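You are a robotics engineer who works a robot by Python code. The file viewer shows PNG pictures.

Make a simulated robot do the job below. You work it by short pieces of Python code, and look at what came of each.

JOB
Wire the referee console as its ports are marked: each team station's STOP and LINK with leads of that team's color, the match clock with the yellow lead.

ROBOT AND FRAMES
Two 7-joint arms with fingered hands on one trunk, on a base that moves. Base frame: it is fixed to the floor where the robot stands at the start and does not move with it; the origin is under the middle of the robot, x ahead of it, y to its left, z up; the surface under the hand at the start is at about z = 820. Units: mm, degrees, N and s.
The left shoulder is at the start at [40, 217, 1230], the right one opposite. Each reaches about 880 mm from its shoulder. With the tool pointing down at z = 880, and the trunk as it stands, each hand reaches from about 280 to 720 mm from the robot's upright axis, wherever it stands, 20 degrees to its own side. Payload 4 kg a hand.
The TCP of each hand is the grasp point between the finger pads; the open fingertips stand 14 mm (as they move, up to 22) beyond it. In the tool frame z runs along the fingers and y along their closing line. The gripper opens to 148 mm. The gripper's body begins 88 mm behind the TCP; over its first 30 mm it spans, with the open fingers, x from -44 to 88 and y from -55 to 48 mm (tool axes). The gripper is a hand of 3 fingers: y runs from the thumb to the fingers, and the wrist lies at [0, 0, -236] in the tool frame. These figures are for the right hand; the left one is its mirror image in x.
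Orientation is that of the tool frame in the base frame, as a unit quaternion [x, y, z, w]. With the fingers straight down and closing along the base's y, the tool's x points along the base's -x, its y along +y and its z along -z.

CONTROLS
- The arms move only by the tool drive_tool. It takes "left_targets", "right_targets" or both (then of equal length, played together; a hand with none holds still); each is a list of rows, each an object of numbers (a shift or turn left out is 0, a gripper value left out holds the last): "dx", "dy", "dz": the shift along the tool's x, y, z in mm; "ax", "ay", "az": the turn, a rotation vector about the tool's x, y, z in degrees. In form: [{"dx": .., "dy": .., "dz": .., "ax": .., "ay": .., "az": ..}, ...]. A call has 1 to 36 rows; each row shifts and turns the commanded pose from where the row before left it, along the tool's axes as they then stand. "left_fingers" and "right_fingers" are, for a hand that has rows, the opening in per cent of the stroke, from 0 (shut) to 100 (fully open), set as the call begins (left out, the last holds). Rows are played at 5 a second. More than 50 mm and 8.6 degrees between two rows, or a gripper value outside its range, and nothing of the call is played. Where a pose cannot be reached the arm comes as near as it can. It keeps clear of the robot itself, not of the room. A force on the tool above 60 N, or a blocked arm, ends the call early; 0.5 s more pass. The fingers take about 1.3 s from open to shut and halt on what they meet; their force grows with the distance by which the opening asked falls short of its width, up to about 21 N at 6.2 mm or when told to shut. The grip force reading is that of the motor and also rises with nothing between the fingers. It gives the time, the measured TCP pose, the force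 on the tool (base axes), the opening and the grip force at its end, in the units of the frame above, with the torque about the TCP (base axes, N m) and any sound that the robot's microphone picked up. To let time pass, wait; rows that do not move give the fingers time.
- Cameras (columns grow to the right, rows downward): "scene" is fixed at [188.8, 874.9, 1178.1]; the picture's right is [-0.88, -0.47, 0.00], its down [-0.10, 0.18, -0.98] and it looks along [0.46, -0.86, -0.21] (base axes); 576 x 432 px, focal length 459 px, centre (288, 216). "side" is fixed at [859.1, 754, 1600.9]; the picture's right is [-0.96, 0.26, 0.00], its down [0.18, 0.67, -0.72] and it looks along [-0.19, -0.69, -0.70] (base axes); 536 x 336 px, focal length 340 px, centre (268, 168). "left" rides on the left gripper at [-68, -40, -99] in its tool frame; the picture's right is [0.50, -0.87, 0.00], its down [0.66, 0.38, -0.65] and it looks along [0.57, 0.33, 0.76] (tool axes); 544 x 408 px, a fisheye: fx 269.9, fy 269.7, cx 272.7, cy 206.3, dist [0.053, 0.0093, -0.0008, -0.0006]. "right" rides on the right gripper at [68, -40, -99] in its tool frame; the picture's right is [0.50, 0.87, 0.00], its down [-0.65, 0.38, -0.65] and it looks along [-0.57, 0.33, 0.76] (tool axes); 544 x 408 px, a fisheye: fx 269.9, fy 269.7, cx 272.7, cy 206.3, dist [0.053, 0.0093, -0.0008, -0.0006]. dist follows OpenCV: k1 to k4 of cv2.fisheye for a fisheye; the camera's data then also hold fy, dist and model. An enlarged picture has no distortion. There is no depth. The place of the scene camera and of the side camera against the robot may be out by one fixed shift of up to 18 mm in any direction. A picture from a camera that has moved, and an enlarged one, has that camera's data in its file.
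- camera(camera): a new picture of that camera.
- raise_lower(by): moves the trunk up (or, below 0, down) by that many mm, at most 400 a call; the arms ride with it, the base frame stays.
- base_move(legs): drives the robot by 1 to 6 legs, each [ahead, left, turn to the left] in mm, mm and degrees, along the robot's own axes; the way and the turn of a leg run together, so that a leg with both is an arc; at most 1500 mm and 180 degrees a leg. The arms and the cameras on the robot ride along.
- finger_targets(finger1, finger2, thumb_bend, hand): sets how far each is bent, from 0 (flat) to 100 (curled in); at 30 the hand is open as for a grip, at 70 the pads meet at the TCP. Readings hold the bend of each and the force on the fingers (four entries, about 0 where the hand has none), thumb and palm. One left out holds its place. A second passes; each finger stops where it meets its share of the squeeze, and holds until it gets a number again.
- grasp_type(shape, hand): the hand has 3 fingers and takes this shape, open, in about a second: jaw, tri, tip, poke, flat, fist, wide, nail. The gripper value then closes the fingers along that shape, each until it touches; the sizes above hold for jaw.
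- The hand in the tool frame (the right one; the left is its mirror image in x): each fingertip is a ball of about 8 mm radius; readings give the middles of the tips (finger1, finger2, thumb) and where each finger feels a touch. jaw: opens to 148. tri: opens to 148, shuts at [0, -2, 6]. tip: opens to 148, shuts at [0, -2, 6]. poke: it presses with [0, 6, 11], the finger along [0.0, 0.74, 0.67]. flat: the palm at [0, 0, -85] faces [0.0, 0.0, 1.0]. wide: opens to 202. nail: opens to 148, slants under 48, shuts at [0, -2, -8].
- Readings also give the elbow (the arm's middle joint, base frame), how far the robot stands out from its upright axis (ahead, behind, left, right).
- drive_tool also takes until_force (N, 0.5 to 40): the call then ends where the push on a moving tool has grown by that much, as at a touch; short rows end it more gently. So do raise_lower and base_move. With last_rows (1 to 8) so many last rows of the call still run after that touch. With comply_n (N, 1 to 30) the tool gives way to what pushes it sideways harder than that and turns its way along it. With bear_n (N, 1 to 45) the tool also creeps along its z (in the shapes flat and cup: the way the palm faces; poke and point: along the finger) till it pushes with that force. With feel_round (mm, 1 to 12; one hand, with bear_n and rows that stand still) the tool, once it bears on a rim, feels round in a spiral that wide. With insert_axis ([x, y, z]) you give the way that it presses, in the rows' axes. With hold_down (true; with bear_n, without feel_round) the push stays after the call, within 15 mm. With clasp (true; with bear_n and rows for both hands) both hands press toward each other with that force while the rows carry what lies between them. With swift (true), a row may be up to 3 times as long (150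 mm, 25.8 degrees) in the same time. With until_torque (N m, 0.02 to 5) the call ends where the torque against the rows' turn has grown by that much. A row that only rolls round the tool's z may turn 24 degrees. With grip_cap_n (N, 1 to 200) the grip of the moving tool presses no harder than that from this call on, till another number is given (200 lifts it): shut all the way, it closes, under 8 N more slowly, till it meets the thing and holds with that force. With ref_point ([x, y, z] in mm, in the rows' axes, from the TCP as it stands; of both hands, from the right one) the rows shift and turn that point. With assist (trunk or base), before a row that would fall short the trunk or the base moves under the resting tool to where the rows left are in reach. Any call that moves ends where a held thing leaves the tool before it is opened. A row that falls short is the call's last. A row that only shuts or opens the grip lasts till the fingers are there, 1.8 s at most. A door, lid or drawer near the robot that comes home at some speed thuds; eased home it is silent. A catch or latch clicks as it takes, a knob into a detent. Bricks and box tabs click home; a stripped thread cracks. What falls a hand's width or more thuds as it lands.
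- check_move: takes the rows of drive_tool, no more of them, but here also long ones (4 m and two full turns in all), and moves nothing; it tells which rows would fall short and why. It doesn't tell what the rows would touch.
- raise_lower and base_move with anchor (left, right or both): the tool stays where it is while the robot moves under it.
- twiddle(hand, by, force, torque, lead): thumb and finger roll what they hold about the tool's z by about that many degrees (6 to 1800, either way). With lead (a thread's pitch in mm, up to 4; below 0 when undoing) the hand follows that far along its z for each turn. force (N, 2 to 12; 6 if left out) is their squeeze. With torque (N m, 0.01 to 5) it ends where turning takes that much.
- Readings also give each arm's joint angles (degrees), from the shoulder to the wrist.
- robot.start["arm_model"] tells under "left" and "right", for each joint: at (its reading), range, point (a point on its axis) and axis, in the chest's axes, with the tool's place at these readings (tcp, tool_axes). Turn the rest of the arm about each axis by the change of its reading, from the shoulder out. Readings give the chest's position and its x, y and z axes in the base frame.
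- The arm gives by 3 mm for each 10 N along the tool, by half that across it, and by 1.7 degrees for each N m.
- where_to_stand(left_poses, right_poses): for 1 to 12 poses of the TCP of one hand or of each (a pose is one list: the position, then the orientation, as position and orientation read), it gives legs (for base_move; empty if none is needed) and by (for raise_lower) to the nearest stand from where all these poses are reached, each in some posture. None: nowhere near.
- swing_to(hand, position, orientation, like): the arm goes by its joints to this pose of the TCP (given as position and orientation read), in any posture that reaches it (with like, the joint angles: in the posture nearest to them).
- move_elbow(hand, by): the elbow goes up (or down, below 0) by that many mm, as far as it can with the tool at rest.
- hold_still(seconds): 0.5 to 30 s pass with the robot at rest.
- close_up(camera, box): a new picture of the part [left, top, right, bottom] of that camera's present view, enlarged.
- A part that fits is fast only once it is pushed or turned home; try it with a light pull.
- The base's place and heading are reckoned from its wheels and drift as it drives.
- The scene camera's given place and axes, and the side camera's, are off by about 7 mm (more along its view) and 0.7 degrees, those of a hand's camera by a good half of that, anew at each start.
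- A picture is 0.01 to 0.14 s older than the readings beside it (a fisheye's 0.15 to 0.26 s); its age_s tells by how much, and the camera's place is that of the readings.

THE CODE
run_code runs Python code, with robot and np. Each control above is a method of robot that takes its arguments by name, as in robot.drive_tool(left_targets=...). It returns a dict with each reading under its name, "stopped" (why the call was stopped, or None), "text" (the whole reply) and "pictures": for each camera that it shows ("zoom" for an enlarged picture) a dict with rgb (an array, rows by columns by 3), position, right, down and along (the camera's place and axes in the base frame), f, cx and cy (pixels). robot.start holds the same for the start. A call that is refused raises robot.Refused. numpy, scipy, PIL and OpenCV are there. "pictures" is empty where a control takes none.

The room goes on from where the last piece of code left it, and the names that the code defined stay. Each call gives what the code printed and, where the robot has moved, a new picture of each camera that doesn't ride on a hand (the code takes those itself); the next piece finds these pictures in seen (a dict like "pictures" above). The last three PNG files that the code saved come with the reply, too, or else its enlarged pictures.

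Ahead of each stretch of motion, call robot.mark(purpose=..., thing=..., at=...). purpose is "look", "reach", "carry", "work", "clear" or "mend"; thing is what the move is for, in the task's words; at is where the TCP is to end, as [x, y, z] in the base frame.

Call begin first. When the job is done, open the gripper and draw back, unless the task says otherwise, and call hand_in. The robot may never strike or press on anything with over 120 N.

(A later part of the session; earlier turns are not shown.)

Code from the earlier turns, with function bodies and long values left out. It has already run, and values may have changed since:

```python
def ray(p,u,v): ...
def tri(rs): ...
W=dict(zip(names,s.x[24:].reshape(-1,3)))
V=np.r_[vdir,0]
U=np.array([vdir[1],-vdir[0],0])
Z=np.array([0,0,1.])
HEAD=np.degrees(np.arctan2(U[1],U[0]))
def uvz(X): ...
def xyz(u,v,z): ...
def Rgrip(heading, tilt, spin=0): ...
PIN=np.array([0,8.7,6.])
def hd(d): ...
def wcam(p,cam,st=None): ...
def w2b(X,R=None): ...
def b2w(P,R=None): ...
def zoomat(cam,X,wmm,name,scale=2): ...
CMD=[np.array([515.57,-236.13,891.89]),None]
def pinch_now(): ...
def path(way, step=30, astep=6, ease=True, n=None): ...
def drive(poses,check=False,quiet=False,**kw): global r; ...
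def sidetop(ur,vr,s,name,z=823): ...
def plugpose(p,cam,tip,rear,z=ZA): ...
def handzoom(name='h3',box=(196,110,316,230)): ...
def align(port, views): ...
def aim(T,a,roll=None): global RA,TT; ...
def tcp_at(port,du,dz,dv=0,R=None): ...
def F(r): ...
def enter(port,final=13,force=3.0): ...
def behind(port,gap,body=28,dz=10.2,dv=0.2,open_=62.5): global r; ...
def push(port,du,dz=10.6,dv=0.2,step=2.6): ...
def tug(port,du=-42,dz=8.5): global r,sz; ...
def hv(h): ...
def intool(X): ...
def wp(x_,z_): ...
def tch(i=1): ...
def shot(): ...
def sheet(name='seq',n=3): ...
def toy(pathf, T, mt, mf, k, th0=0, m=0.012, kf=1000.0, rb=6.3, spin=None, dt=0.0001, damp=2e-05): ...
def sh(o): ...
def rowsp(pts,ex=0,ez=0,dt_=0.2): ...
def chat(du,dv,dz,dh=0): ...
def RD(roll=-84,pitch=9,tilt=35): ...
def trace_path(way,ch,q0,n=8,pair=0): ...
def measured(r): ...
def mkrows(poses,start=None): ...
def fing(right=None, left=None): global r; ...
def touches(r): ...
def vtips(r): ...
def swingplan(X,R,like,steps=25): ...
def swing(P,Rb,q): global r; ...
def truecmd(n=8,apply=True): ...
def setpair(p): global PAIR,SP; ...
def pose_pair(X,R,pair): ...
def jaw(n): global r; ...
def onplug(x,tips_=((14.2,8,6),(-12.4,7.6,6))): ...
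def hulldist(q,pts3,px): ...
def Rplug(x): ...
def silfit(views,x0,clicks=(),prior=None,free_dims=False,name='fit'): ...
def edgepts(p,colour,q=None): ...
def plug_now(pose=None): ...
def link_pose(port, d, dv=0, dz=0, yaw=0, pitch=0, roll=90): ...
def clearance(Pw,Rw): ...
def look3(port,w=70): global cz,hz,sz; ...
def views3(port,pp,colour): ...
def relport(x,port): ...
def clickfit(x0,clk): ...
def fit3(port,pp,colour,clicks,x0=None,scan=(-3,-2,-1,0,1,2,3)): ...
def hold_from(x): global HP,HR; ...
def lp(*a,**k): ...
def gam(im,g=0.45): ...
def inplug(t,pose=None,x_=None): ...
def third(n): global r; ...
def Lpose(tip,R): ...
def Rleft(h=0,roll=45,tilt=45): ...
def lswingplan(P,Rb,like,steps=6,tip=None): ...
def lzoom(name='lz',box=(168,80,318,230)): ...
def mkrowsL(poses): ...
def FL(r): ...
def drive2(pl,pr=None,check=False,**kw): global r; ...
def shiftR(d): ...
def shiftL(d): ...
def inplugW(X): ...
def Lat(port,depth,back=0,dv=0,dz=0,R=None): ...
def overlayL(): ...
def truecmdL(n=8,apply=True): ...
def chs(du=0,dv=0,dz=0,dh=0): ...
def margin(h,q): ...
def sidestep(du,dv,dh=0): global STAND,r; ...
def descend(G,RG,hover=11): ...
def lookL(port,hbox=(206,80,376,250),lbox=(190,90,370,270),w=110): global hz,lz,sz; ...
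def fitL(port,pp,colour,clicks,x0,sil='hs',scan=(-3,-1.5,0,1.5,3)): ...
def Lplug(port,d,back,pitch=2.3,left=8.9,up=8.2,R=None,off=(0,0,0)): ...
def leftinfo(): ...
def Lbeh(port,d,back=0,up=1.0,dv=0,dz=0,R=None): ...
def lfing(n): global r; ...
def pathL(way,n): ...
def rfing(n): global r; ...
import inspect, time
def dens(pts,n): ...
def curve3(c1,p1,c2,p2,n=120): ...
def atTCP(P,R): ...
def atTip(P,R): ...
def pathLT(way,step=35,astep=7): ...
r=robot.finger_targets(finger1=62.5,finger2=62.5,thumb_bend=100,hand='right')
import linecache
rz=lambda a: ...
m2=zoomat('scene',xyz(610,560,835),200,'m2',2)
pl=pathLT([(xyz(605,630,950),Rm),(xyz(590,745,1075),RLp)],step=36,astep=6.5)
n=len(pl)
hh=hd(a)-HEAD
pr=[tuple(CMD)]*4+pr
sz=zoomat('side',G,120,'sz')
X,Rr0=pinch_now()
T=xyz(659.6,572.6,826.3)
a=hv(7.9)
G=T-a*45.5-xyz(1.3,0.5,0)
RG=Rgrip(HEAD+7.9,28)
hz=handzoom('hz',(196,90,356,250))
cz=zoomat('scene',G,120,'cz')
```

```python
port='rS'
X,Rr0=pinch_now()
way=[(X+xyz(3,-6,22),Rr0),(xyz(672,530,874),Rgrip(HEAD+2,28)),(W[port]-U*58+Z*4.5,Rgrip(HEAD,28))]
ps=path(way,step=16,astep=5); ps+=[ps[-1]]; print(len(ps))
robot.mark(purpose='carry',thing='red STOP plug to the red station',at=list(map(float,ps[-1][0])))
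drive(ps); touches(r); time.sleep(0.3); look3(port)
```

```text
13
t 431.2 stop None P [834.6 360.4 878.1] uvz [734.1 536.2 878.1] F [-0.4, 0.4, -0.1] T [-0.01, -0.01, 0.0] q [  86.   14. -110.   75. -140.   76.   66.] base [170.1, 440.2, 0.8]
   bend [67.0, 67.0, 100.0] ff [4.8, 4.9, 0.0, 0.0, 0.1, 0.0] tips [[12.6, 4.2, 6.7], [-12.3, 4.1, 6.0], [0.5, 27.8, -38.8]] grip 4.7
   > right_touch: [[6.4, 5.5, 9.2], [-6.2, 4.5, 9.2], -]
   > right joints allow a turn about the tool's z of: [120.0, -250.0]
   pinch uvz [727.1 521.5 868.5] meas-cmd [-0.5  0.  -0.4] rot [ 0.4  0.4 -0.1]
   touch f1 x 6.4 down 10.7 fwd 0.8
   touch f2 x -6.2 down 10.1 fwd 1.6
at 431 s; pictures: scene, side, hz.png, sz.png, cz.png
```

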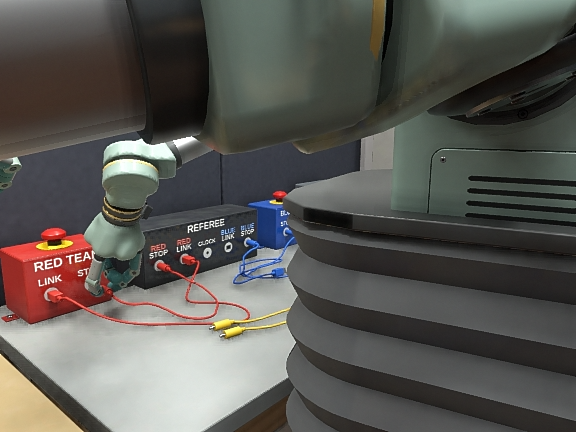

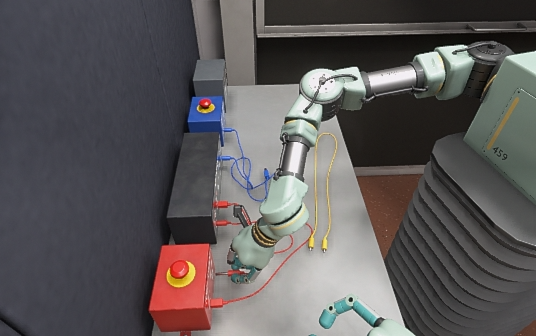

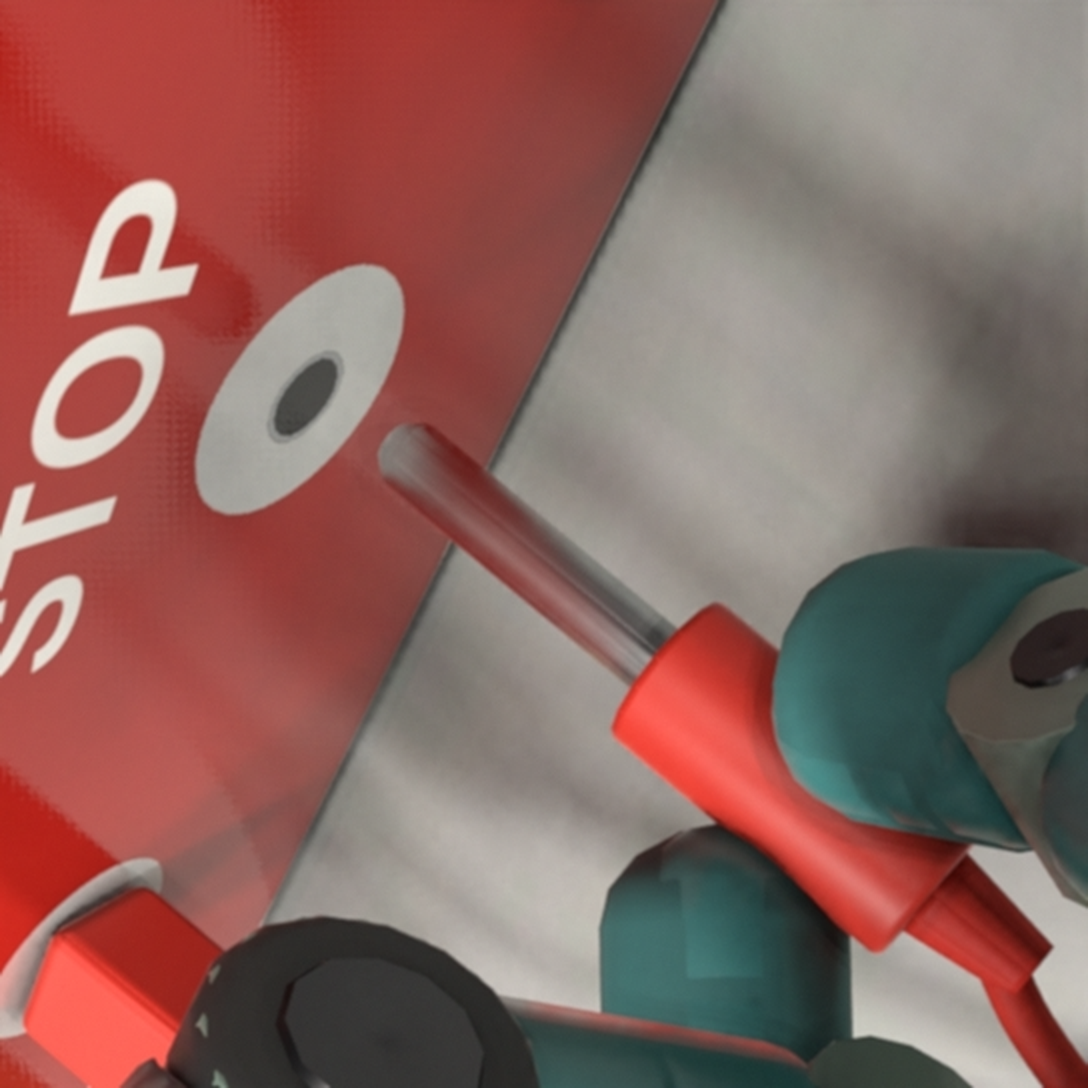

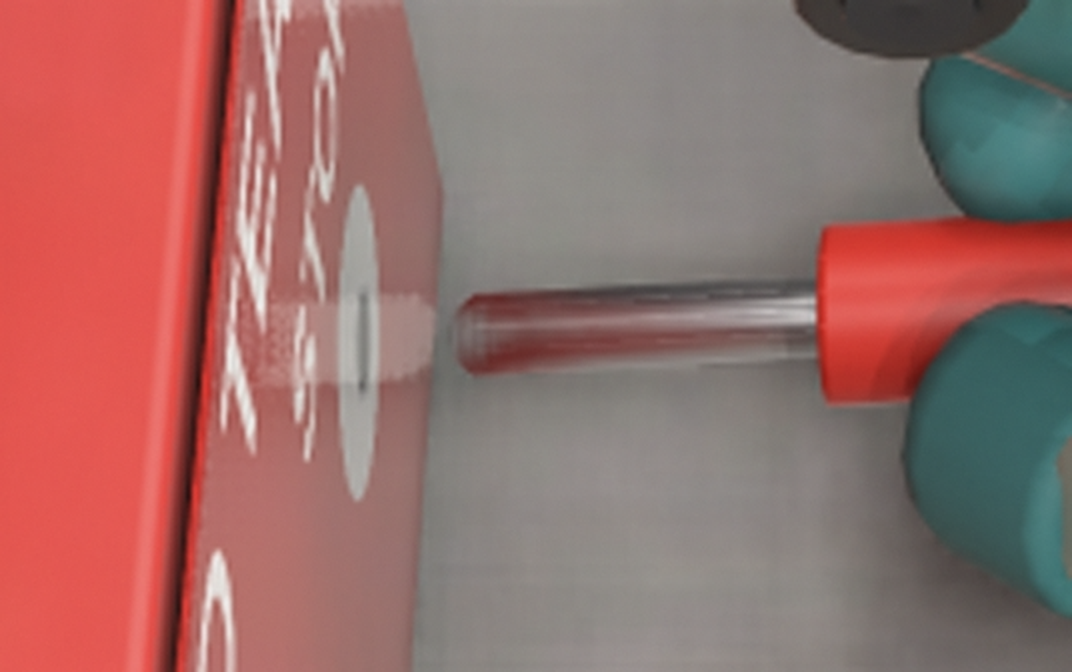

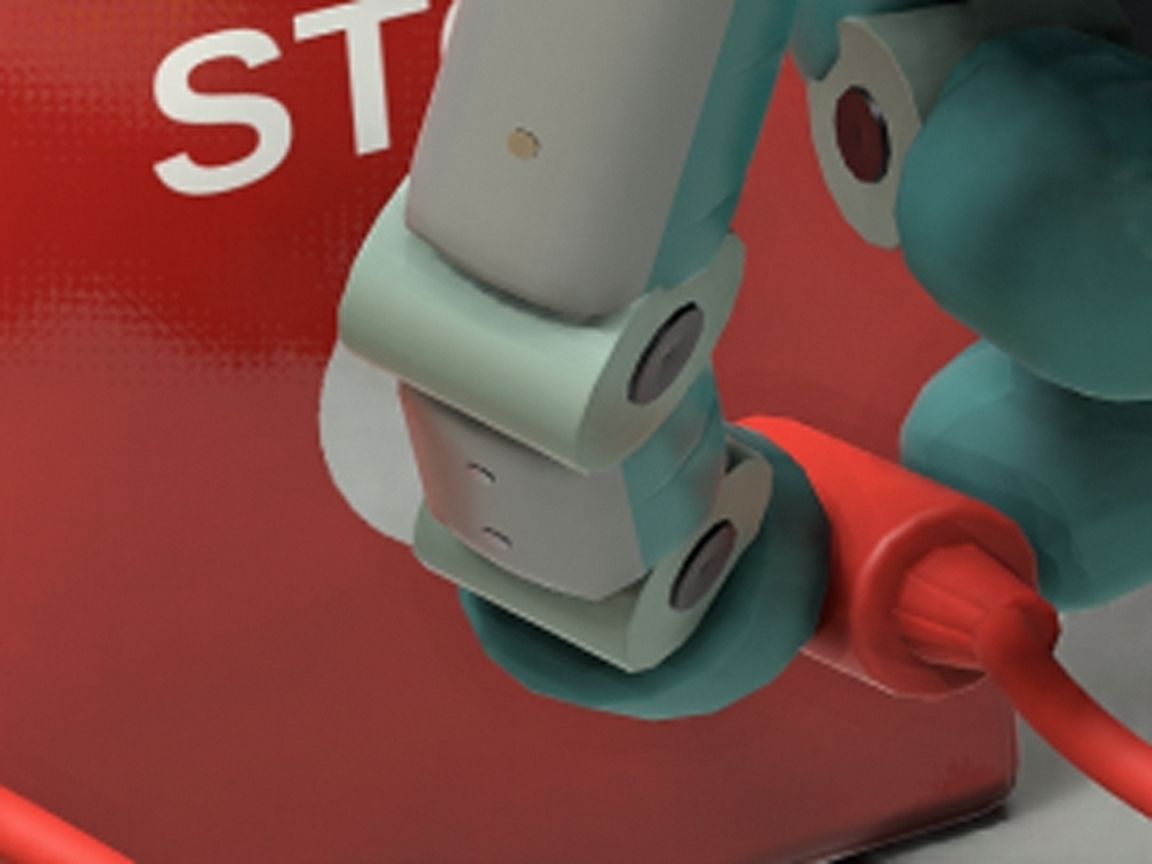

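```python
T,a=align(port,[(hz,'right',(306,397),(394,446),(921,897)),(sz,'side',(363,343),(456,336),(822,316))])
T,a=align(port,[(hz,'right',(306,397),(394,446),(662,668)),(sz,'side',(363,343),(456,336),(822,316))])
```

```text
right port residual [ 0.6 -0.9 -0.2]
   side port residual [0.3 0.1 0. ]
tip-port [-7.5 -0.8 -1.4] miss [0.4 0.4] yaw -0.6 pitch -2.1 plane miss [-0. -0.] | tool x 0.8 down 9.6 fwd 47.1
   right port residual [ 0.6 -0.9 -0.2]
   side port residual [0.3 0.1 0. ]
tip-port [-7.5 -0.8 -1.4] miss [0.4 0.4] yaw -0.1 pitch -1.2 plane miss [0. 0.] | tool x 0.8 down 9.6 fwd 47.1
at 431 s; pictures: none, as the robot has not moved
```

```python
T,a=align(port,[(hz,'right',(306,397),(394,446),(800,789)),(sz,'side',(363,343),(456,336),(822,316))])
aim(T,a)
robot.mark(purpose='work',thing='red STOP plug into the red station STOP port',at=list(map(float,tcp_at(port,-31,9)[0])))
enter(port,13,3.5); look3(port)
```

```text
right port residual [ 0.6 -0.9 -0.2]
   side port residual [0.3 0.1 0. ]
tip-port [-7.5 -0.8 -1.4] miss [0.4 0.4] yaw -0.4 pitch -1.8 plane miss [0. 0.] | tool x 0.8 down 9.6 fwd 47.1
t 434.7 stop stopped in row 13 (right hand): the force on the tool changed by as much as was asked; the commanded pose now lies on the row's line, as far along as the tool got P [853.1 357.2 880.4] uvz [752.9 537.2 880.4] F [-2.0, 0.0, 0.6] T [-0.01, 0.03, 0.0] q [  85.   13. -109.   71. -140.   73.   64.] base [170.1, 440.2, 0.8]
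   bend [68.0, 68.0, 100.0] ff [4.7, 4.7, 0.1, 0.0, 0.0, 0.0] tips [[9.8, 5.0, 6.9], [-10.2, 4.8, 6.9], [0.5, 27.8, -38.8]] grip 5.0
   > right_touch: [[6.2, 6.4, 11.8], [-6.4, 8.0, 11.2], -]
   > right joints allow a turn about the tool's z of: [120.0, -250.0]
   > stopped in row 13 (right hand): the force on the tool changed by as much as was asked; the commanded pose now lies on the row's line, as far along as the tool got
   pinch uvz [747.2 523.2 870.8] meas-cmd [-0.6  1.2  1.9] rot [ 0.5  0.2 -0.2]
   touch f1 x 6.2 down 13.3 fwd 1.5
   touch f2 x -6.4 down 13.8 fwd -0.1
at 435 s; pictures: scene, side, hz.png, sz.png, cz.png
```

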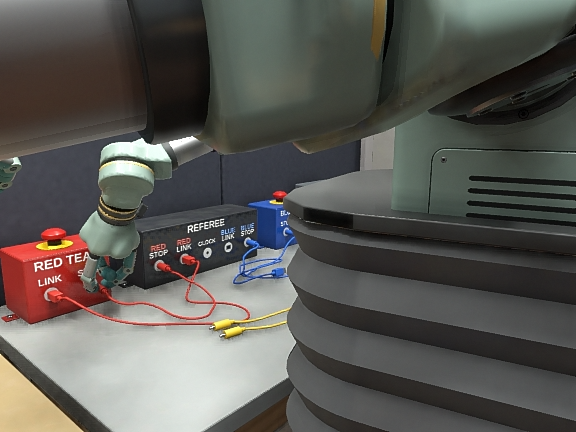

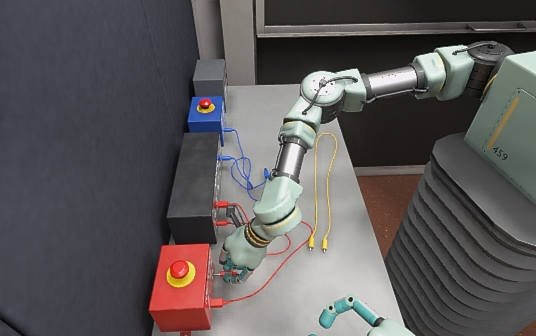

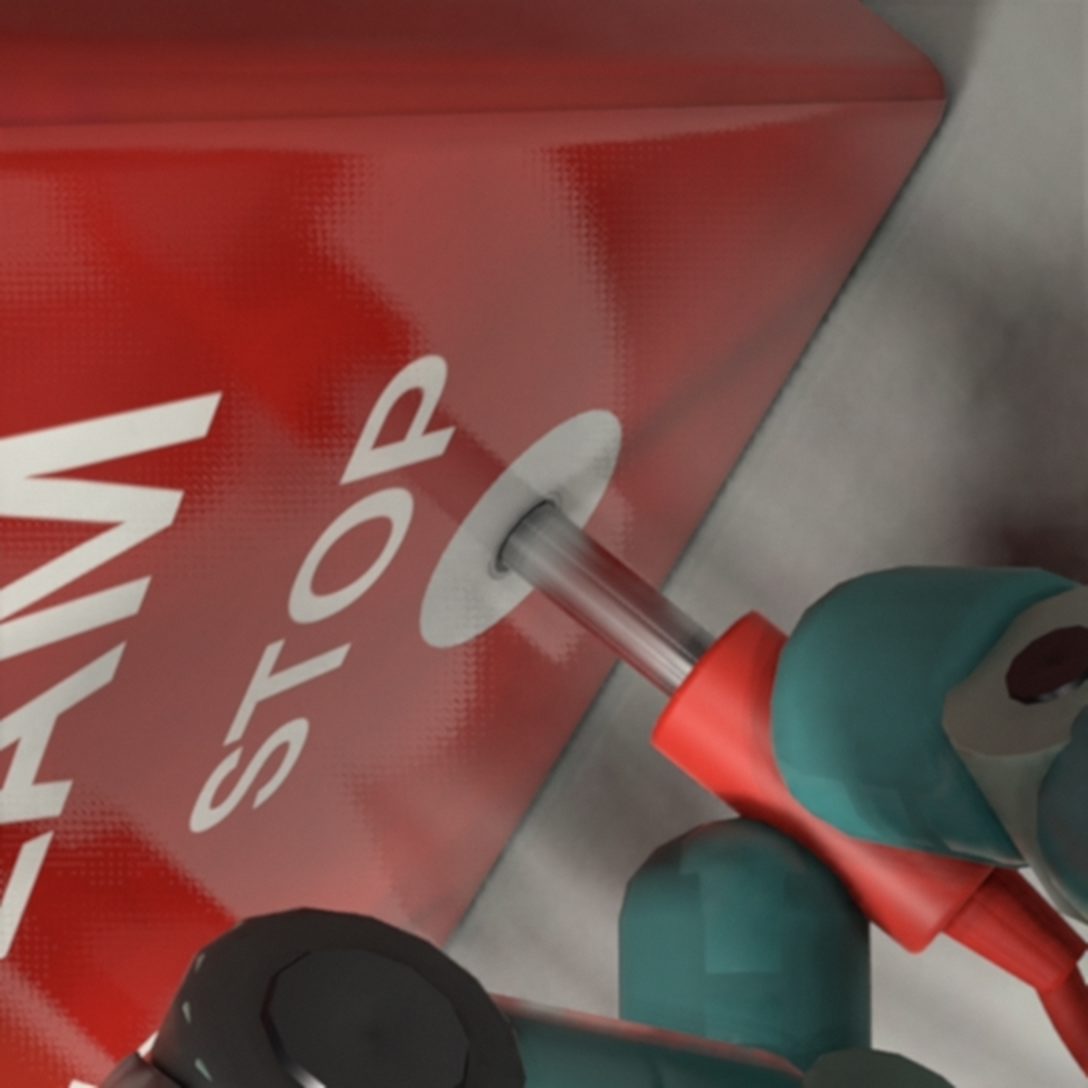

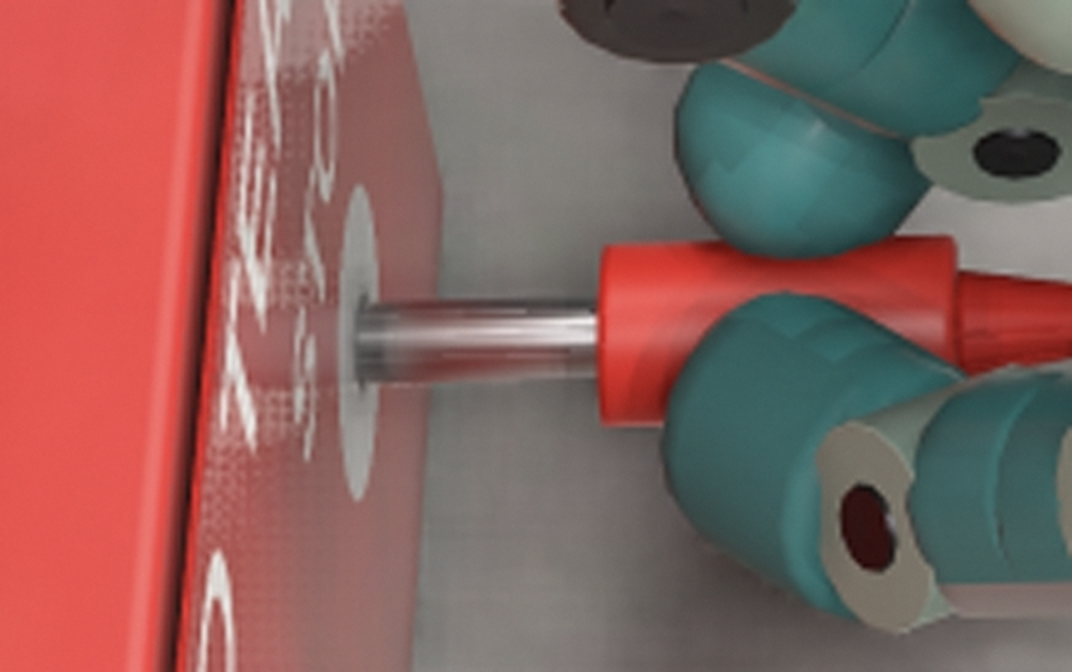

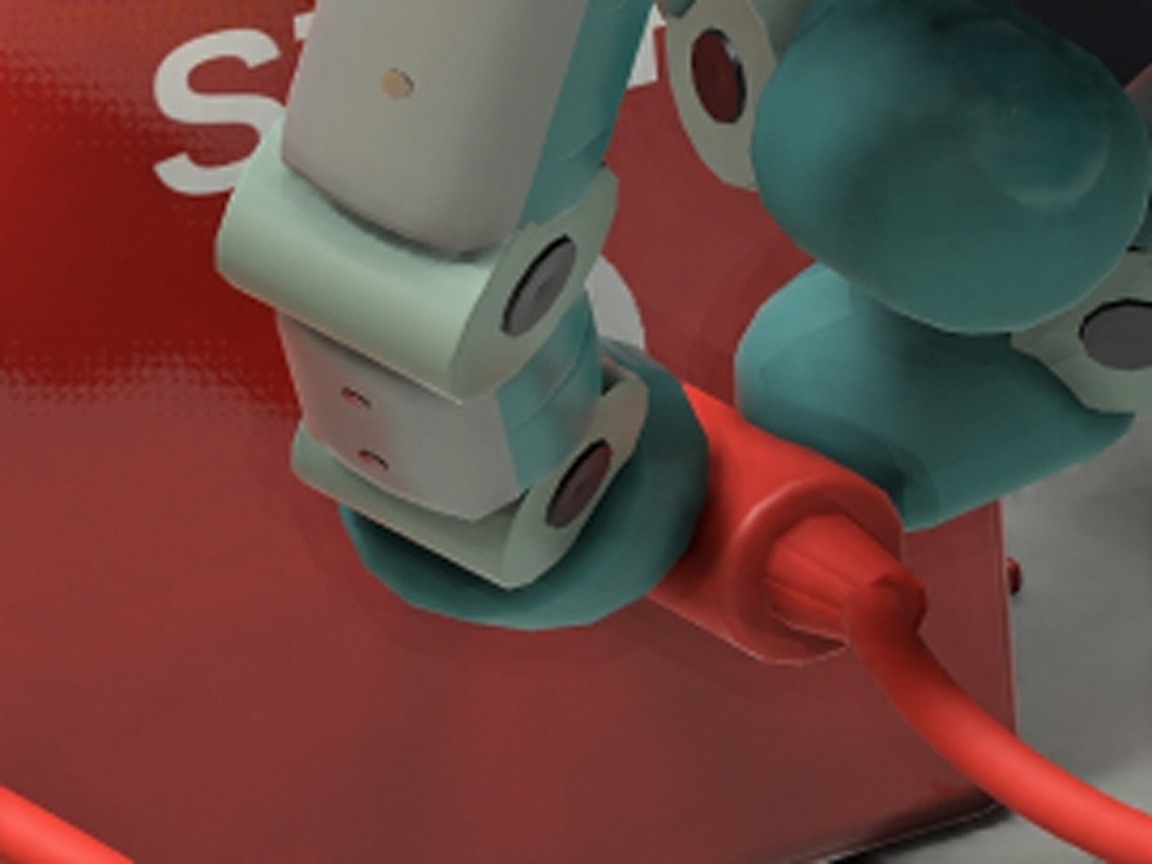

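```python
truecmd(); behind(port,18.7,dv=-0.3); look3(port)
```

```text
true cmd - CMD [-0.5 -0.8 -1.7] sd 0.28
t 436.8 stop None P [834.2 360.6 875.5] uvz [733.7 536.3 875.5] F [-0.8, 0.8, -0.1] T [-0.01, 0.02, -0.02] q [  85.   14. -113.   80. -151.   76.   75.] base [170.1, 440.2, 0.8]
   bend [62.0, 62.0, 100.0] ff [0.0, 0.0, 0.0, 0.0, 0.1, 0.0] tips [[19.8, 11.3, 6.9], [-20.8, 11.4, 6.1], [-0.1, 29.0, -37.7]] grip 0.1
   > right joints allow a turn about the tool's z of: [110.0, -270.0]
   pinch uvz [729.3 521.5 865.5] meas-cmd [1.  0.  0.8] rot [-0.2 -0.   0.2]
   tcp-port [-52.7  -0.1  11. ]
at 437 s; pictures: scene, side, hz.png, sz.png, cz.png
```

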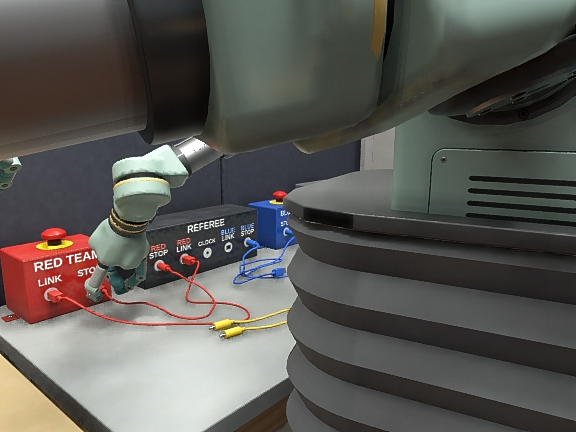

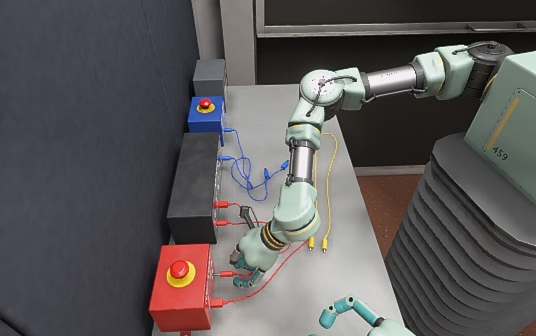

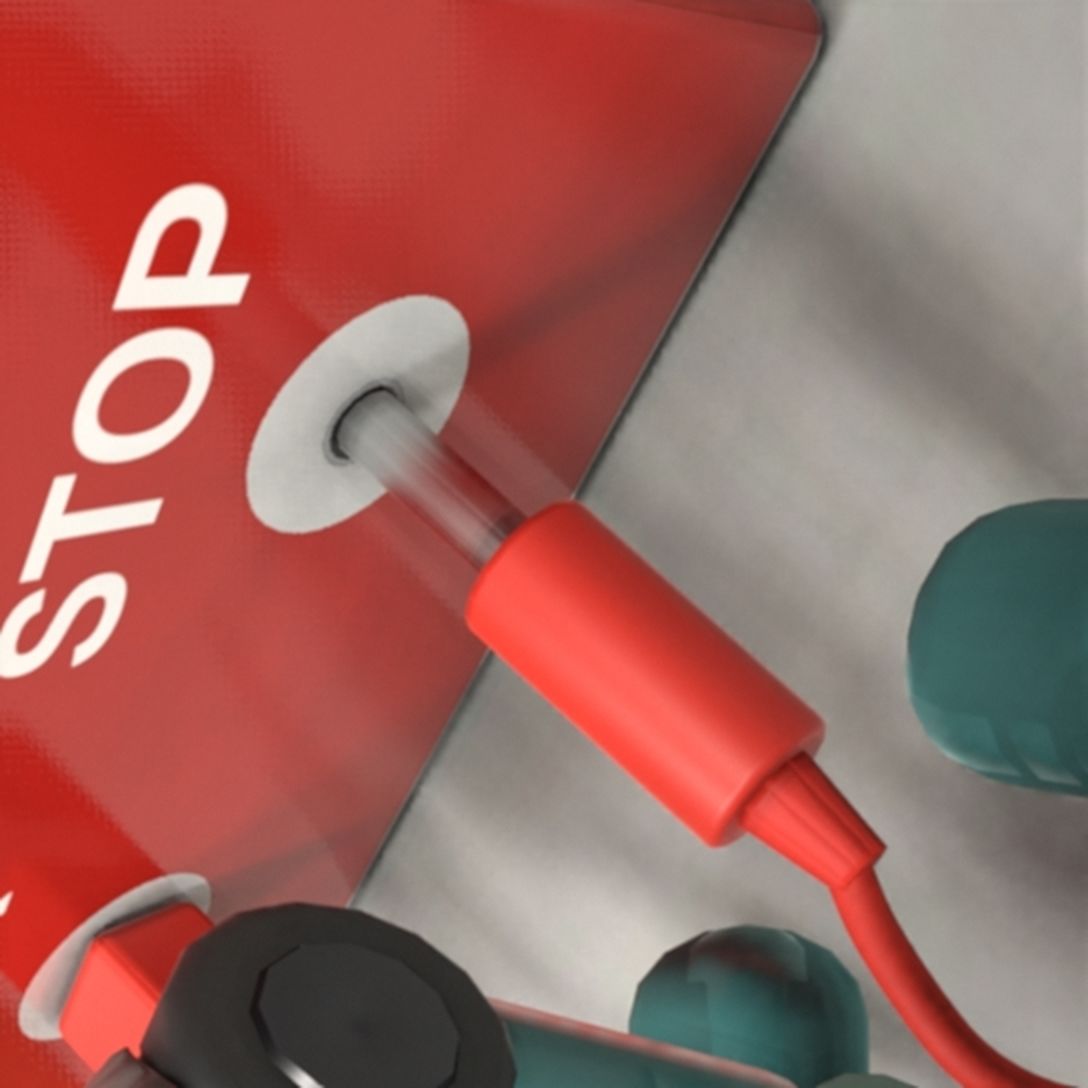

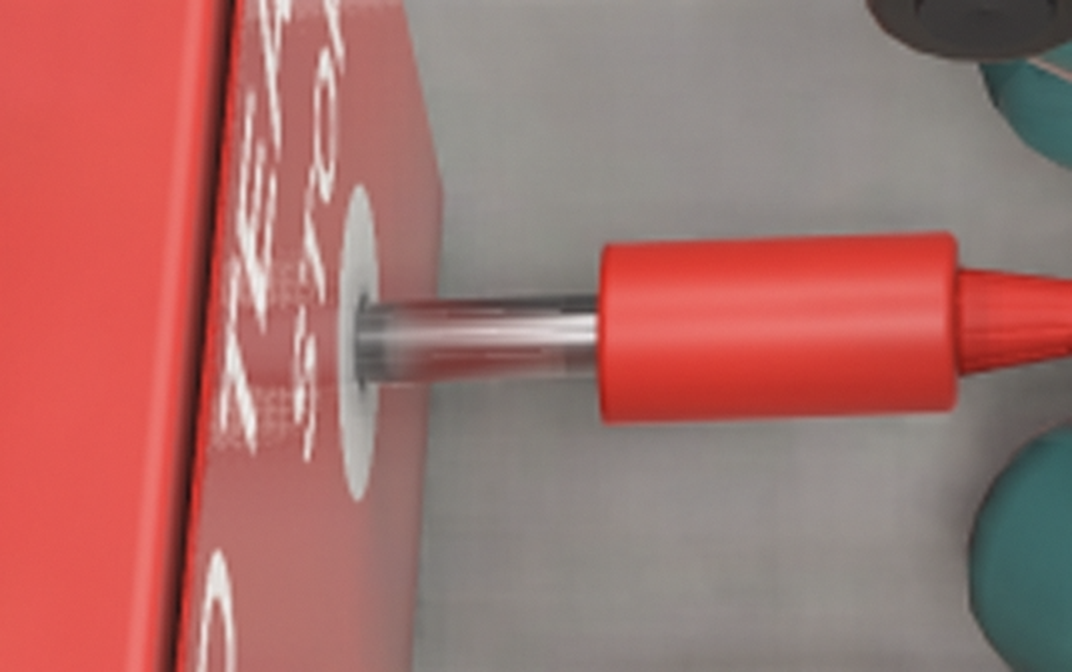

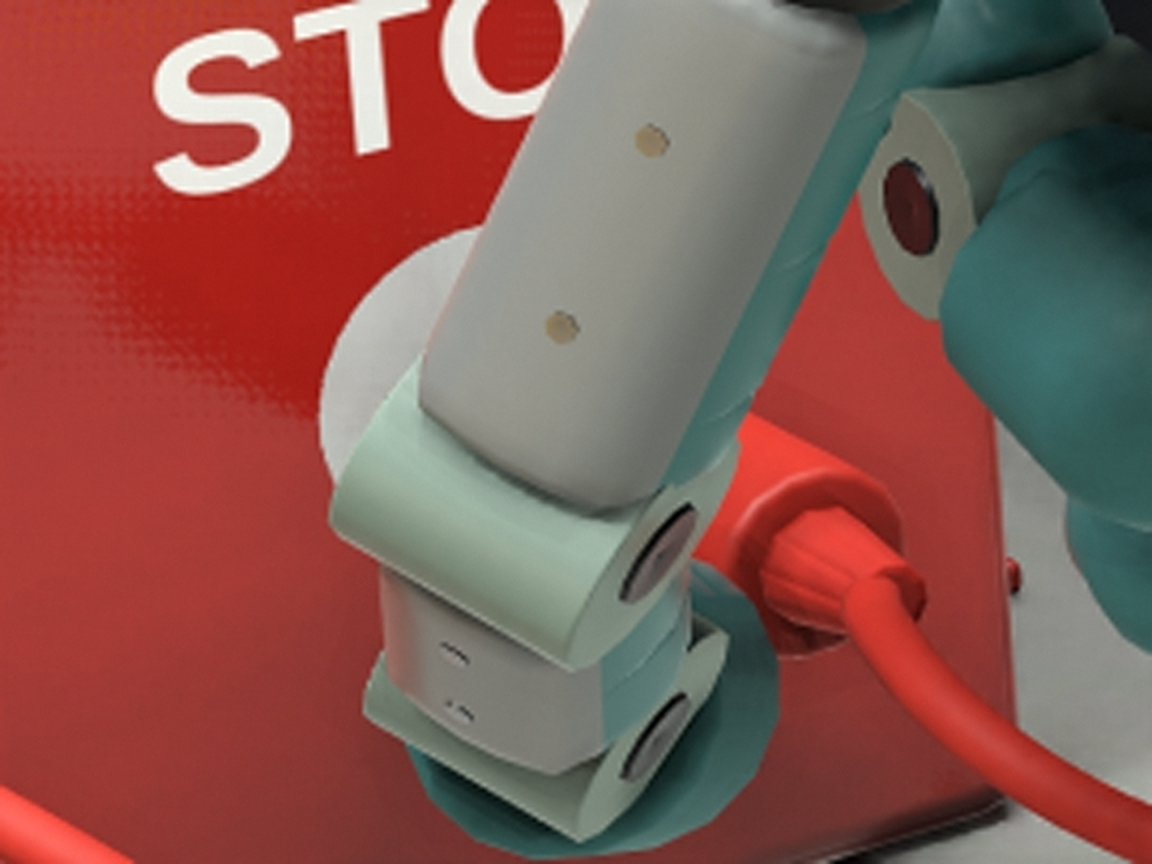

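```python
rfing(70)
tp=r.get('right_touch')
if tp and all(not isinstance(x,str) and x is not None for x in tp[:2]):
    push(port,-30.2,dz=10.4,dv=-0.3)
look3(port)
```

```text
t 438.2 [69.0, 69.0, 100.0] [[9.2, 3.1, 7.4], [-8.7, 4.6, 7.1]] ff [6.1, 5.7, 0.1, 0.0, 0.0, 0.0]
   touch f1 x 3.0 down 9.8 fwd 2.4
   touch f2 x -2.7 down 10.0 fwd 3.5
   force u,v,z [-1.1  0.   0.1]
t 440.9 stop None P [852.2 357.9 873.9] uvz [751.8 537.6 873.9] F [-10.1, 3.5, 0.3] T [0.01, 0.07, 0.02] q [  84.   13. -111.   74. -148.   74.   71.] base [170.1, 440.2, 0.8]
   bend [70.0, 70.0, 100.0] ff [7.0, 7.1, 0.0, 0.0, 0.1, 0.0] tips [[9.2, 0.4, 5.9], [-8.9, 0.9, 5.2], [-0.1, 26.8, -40.5]] grip 7.3
   > right_touch: [[5.3, -0.1, 7.9], [-4.5, -0.9, 8.0], -]
   > right joints allow a turn about the tool's z of: [110.0, -260.0]
   > heard: snap
   pinch uvz [746.7 522.5 863.4] meas-cmd [-4.6  2.3 -1.5] rot [-0.2  0.4 -0.1]
   touch f1 x 5.3 down 6.4 fwd 4.6
   touch f2 x -4.5 down 6.0 fwd 5.3
   force u,v,z [-10.7   0.2   0.3]
at 441 s; pictures: scene, side, hz.png, sz.png, cz.png
```

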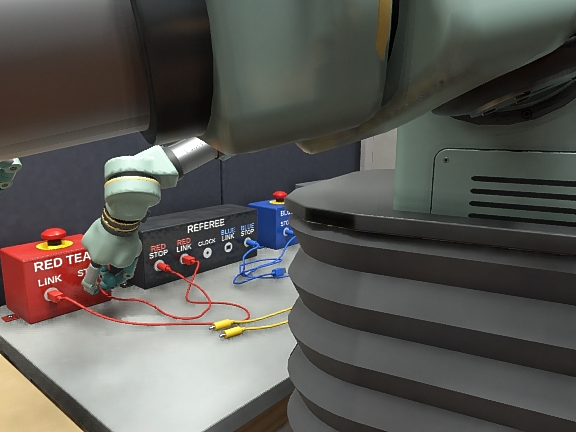

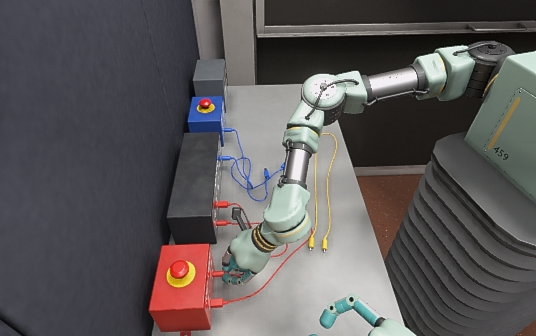

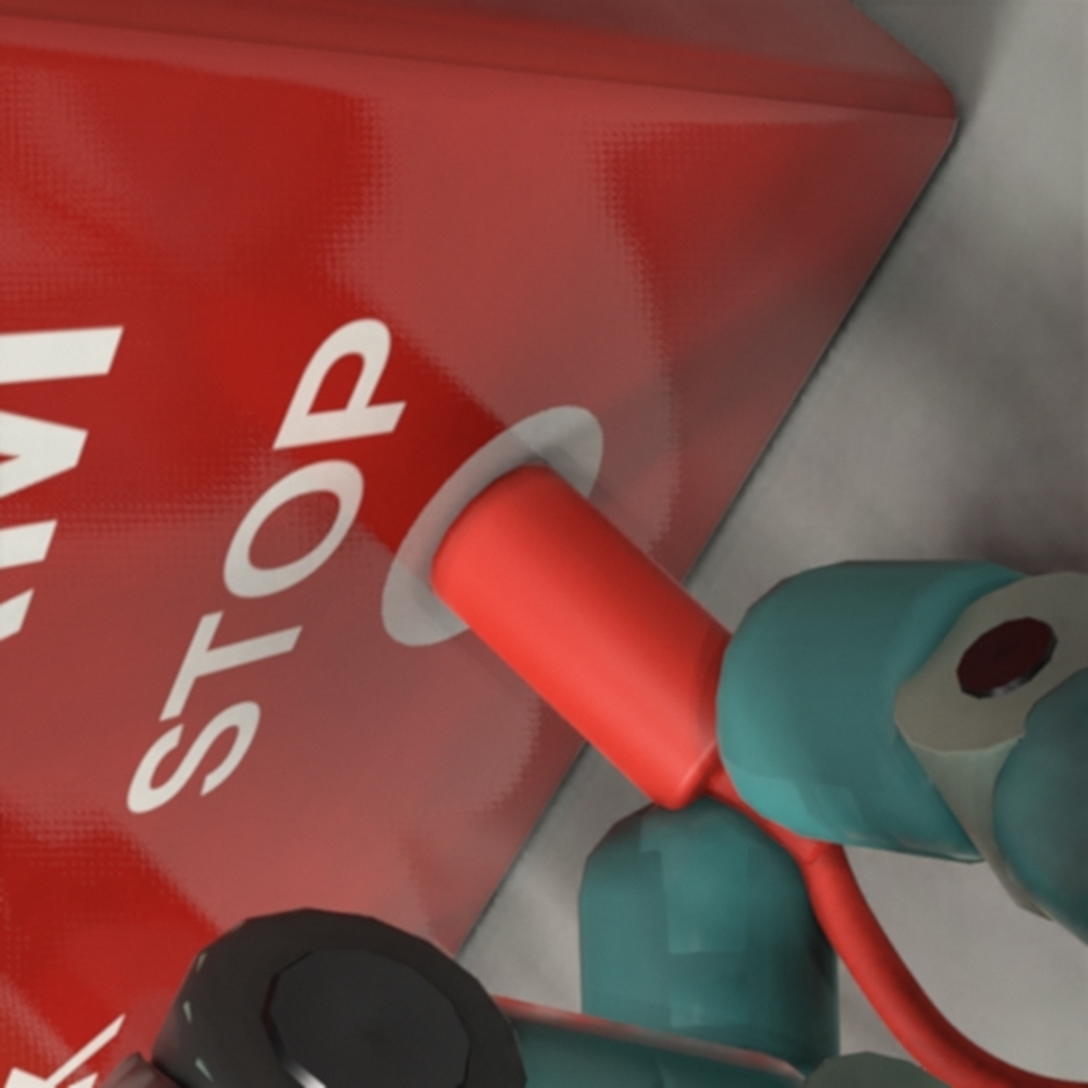

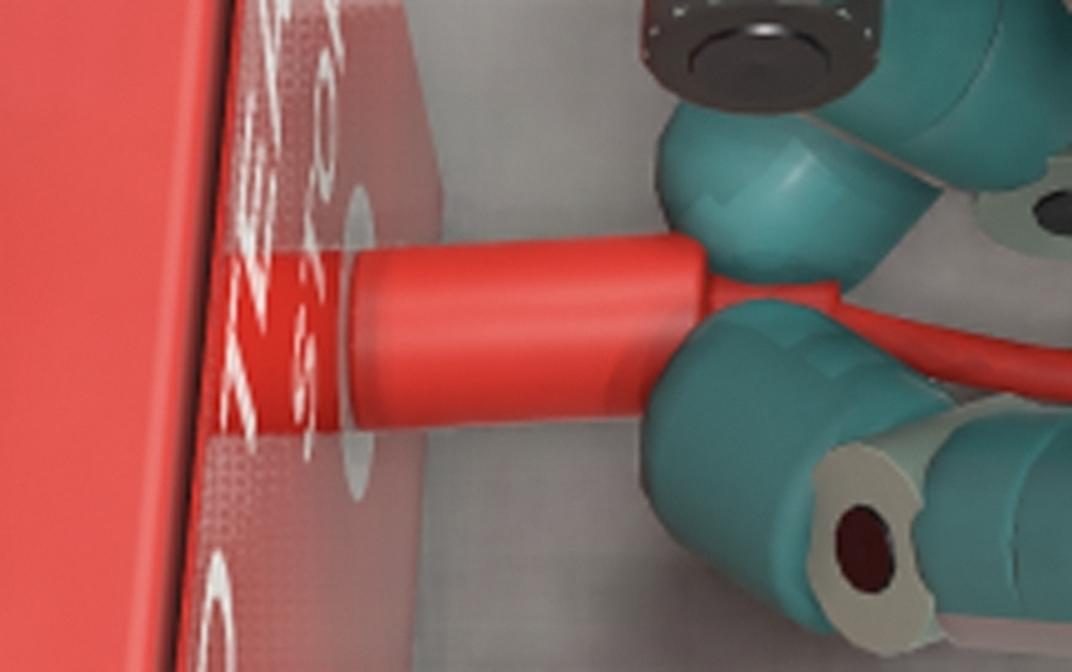

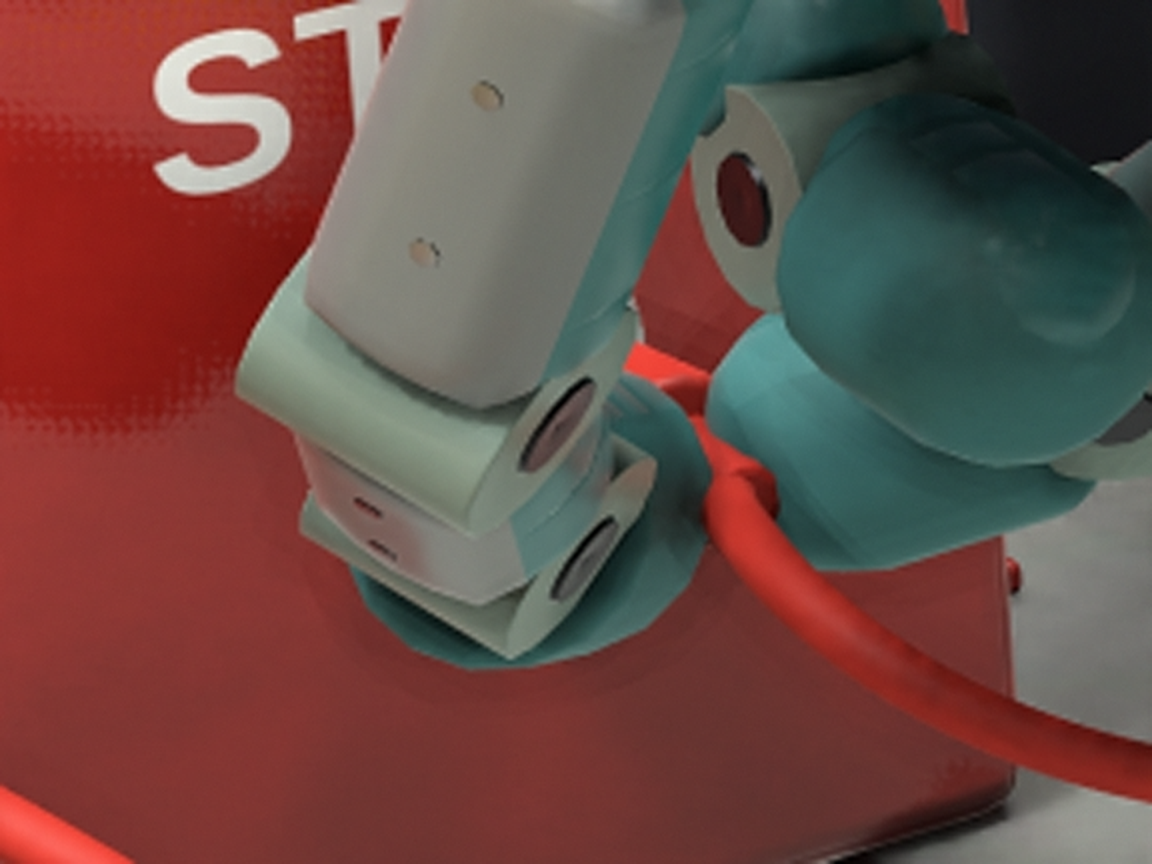

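```python
tug(port,du=-43)
tv=sidetop((440,800),(-150,330),2.4,'tv')
m2=zoomat('scene',xyz(650,120,835),330,'m2',2)
```

```text
t 442.7 stop stopped in row 7 (right hand): the held thing left the tool; the commanded pose is now the measured one P [846.1 359.9 875.1] uvz [745.5 538.2 875.1] F [-1.4, 3.5, 0.1] T [0.02, 0.03, -0.02] q [  85.   14. -112.   77. -150.   75.   74.] base [170.0, 440.2, 0.9]
   bend [68.0, 71.0, 100.0] ff [3.3, 1.8, 0.1, 0.0, 0.1, 0.1] tips [[8.4, 8.3, 7.2], [-6.8, 4.2, 5.8], [-0.1, 28.2, -40.8]] grip 2.1
   > right_touch: [[5.2, 3.2, 10.6], [-0.1, 3.0, 9.5], -]
   > right joints allow a turn about the tool's z of: [110.0, -270.0]
   > stopped in row 7 (right hand): the held thing left the tool; the commanded pose is now the measured one
   pinch uvz [741.2 524.  864.3] meas-cmd [2.5 1.6 1.4] rot [-0.  -0.3 -0.1]
   force u,v,z [5.5 2.  1.9]
at 444 s; pictures: scene, side, sz.png, tv.png, m2.png
```

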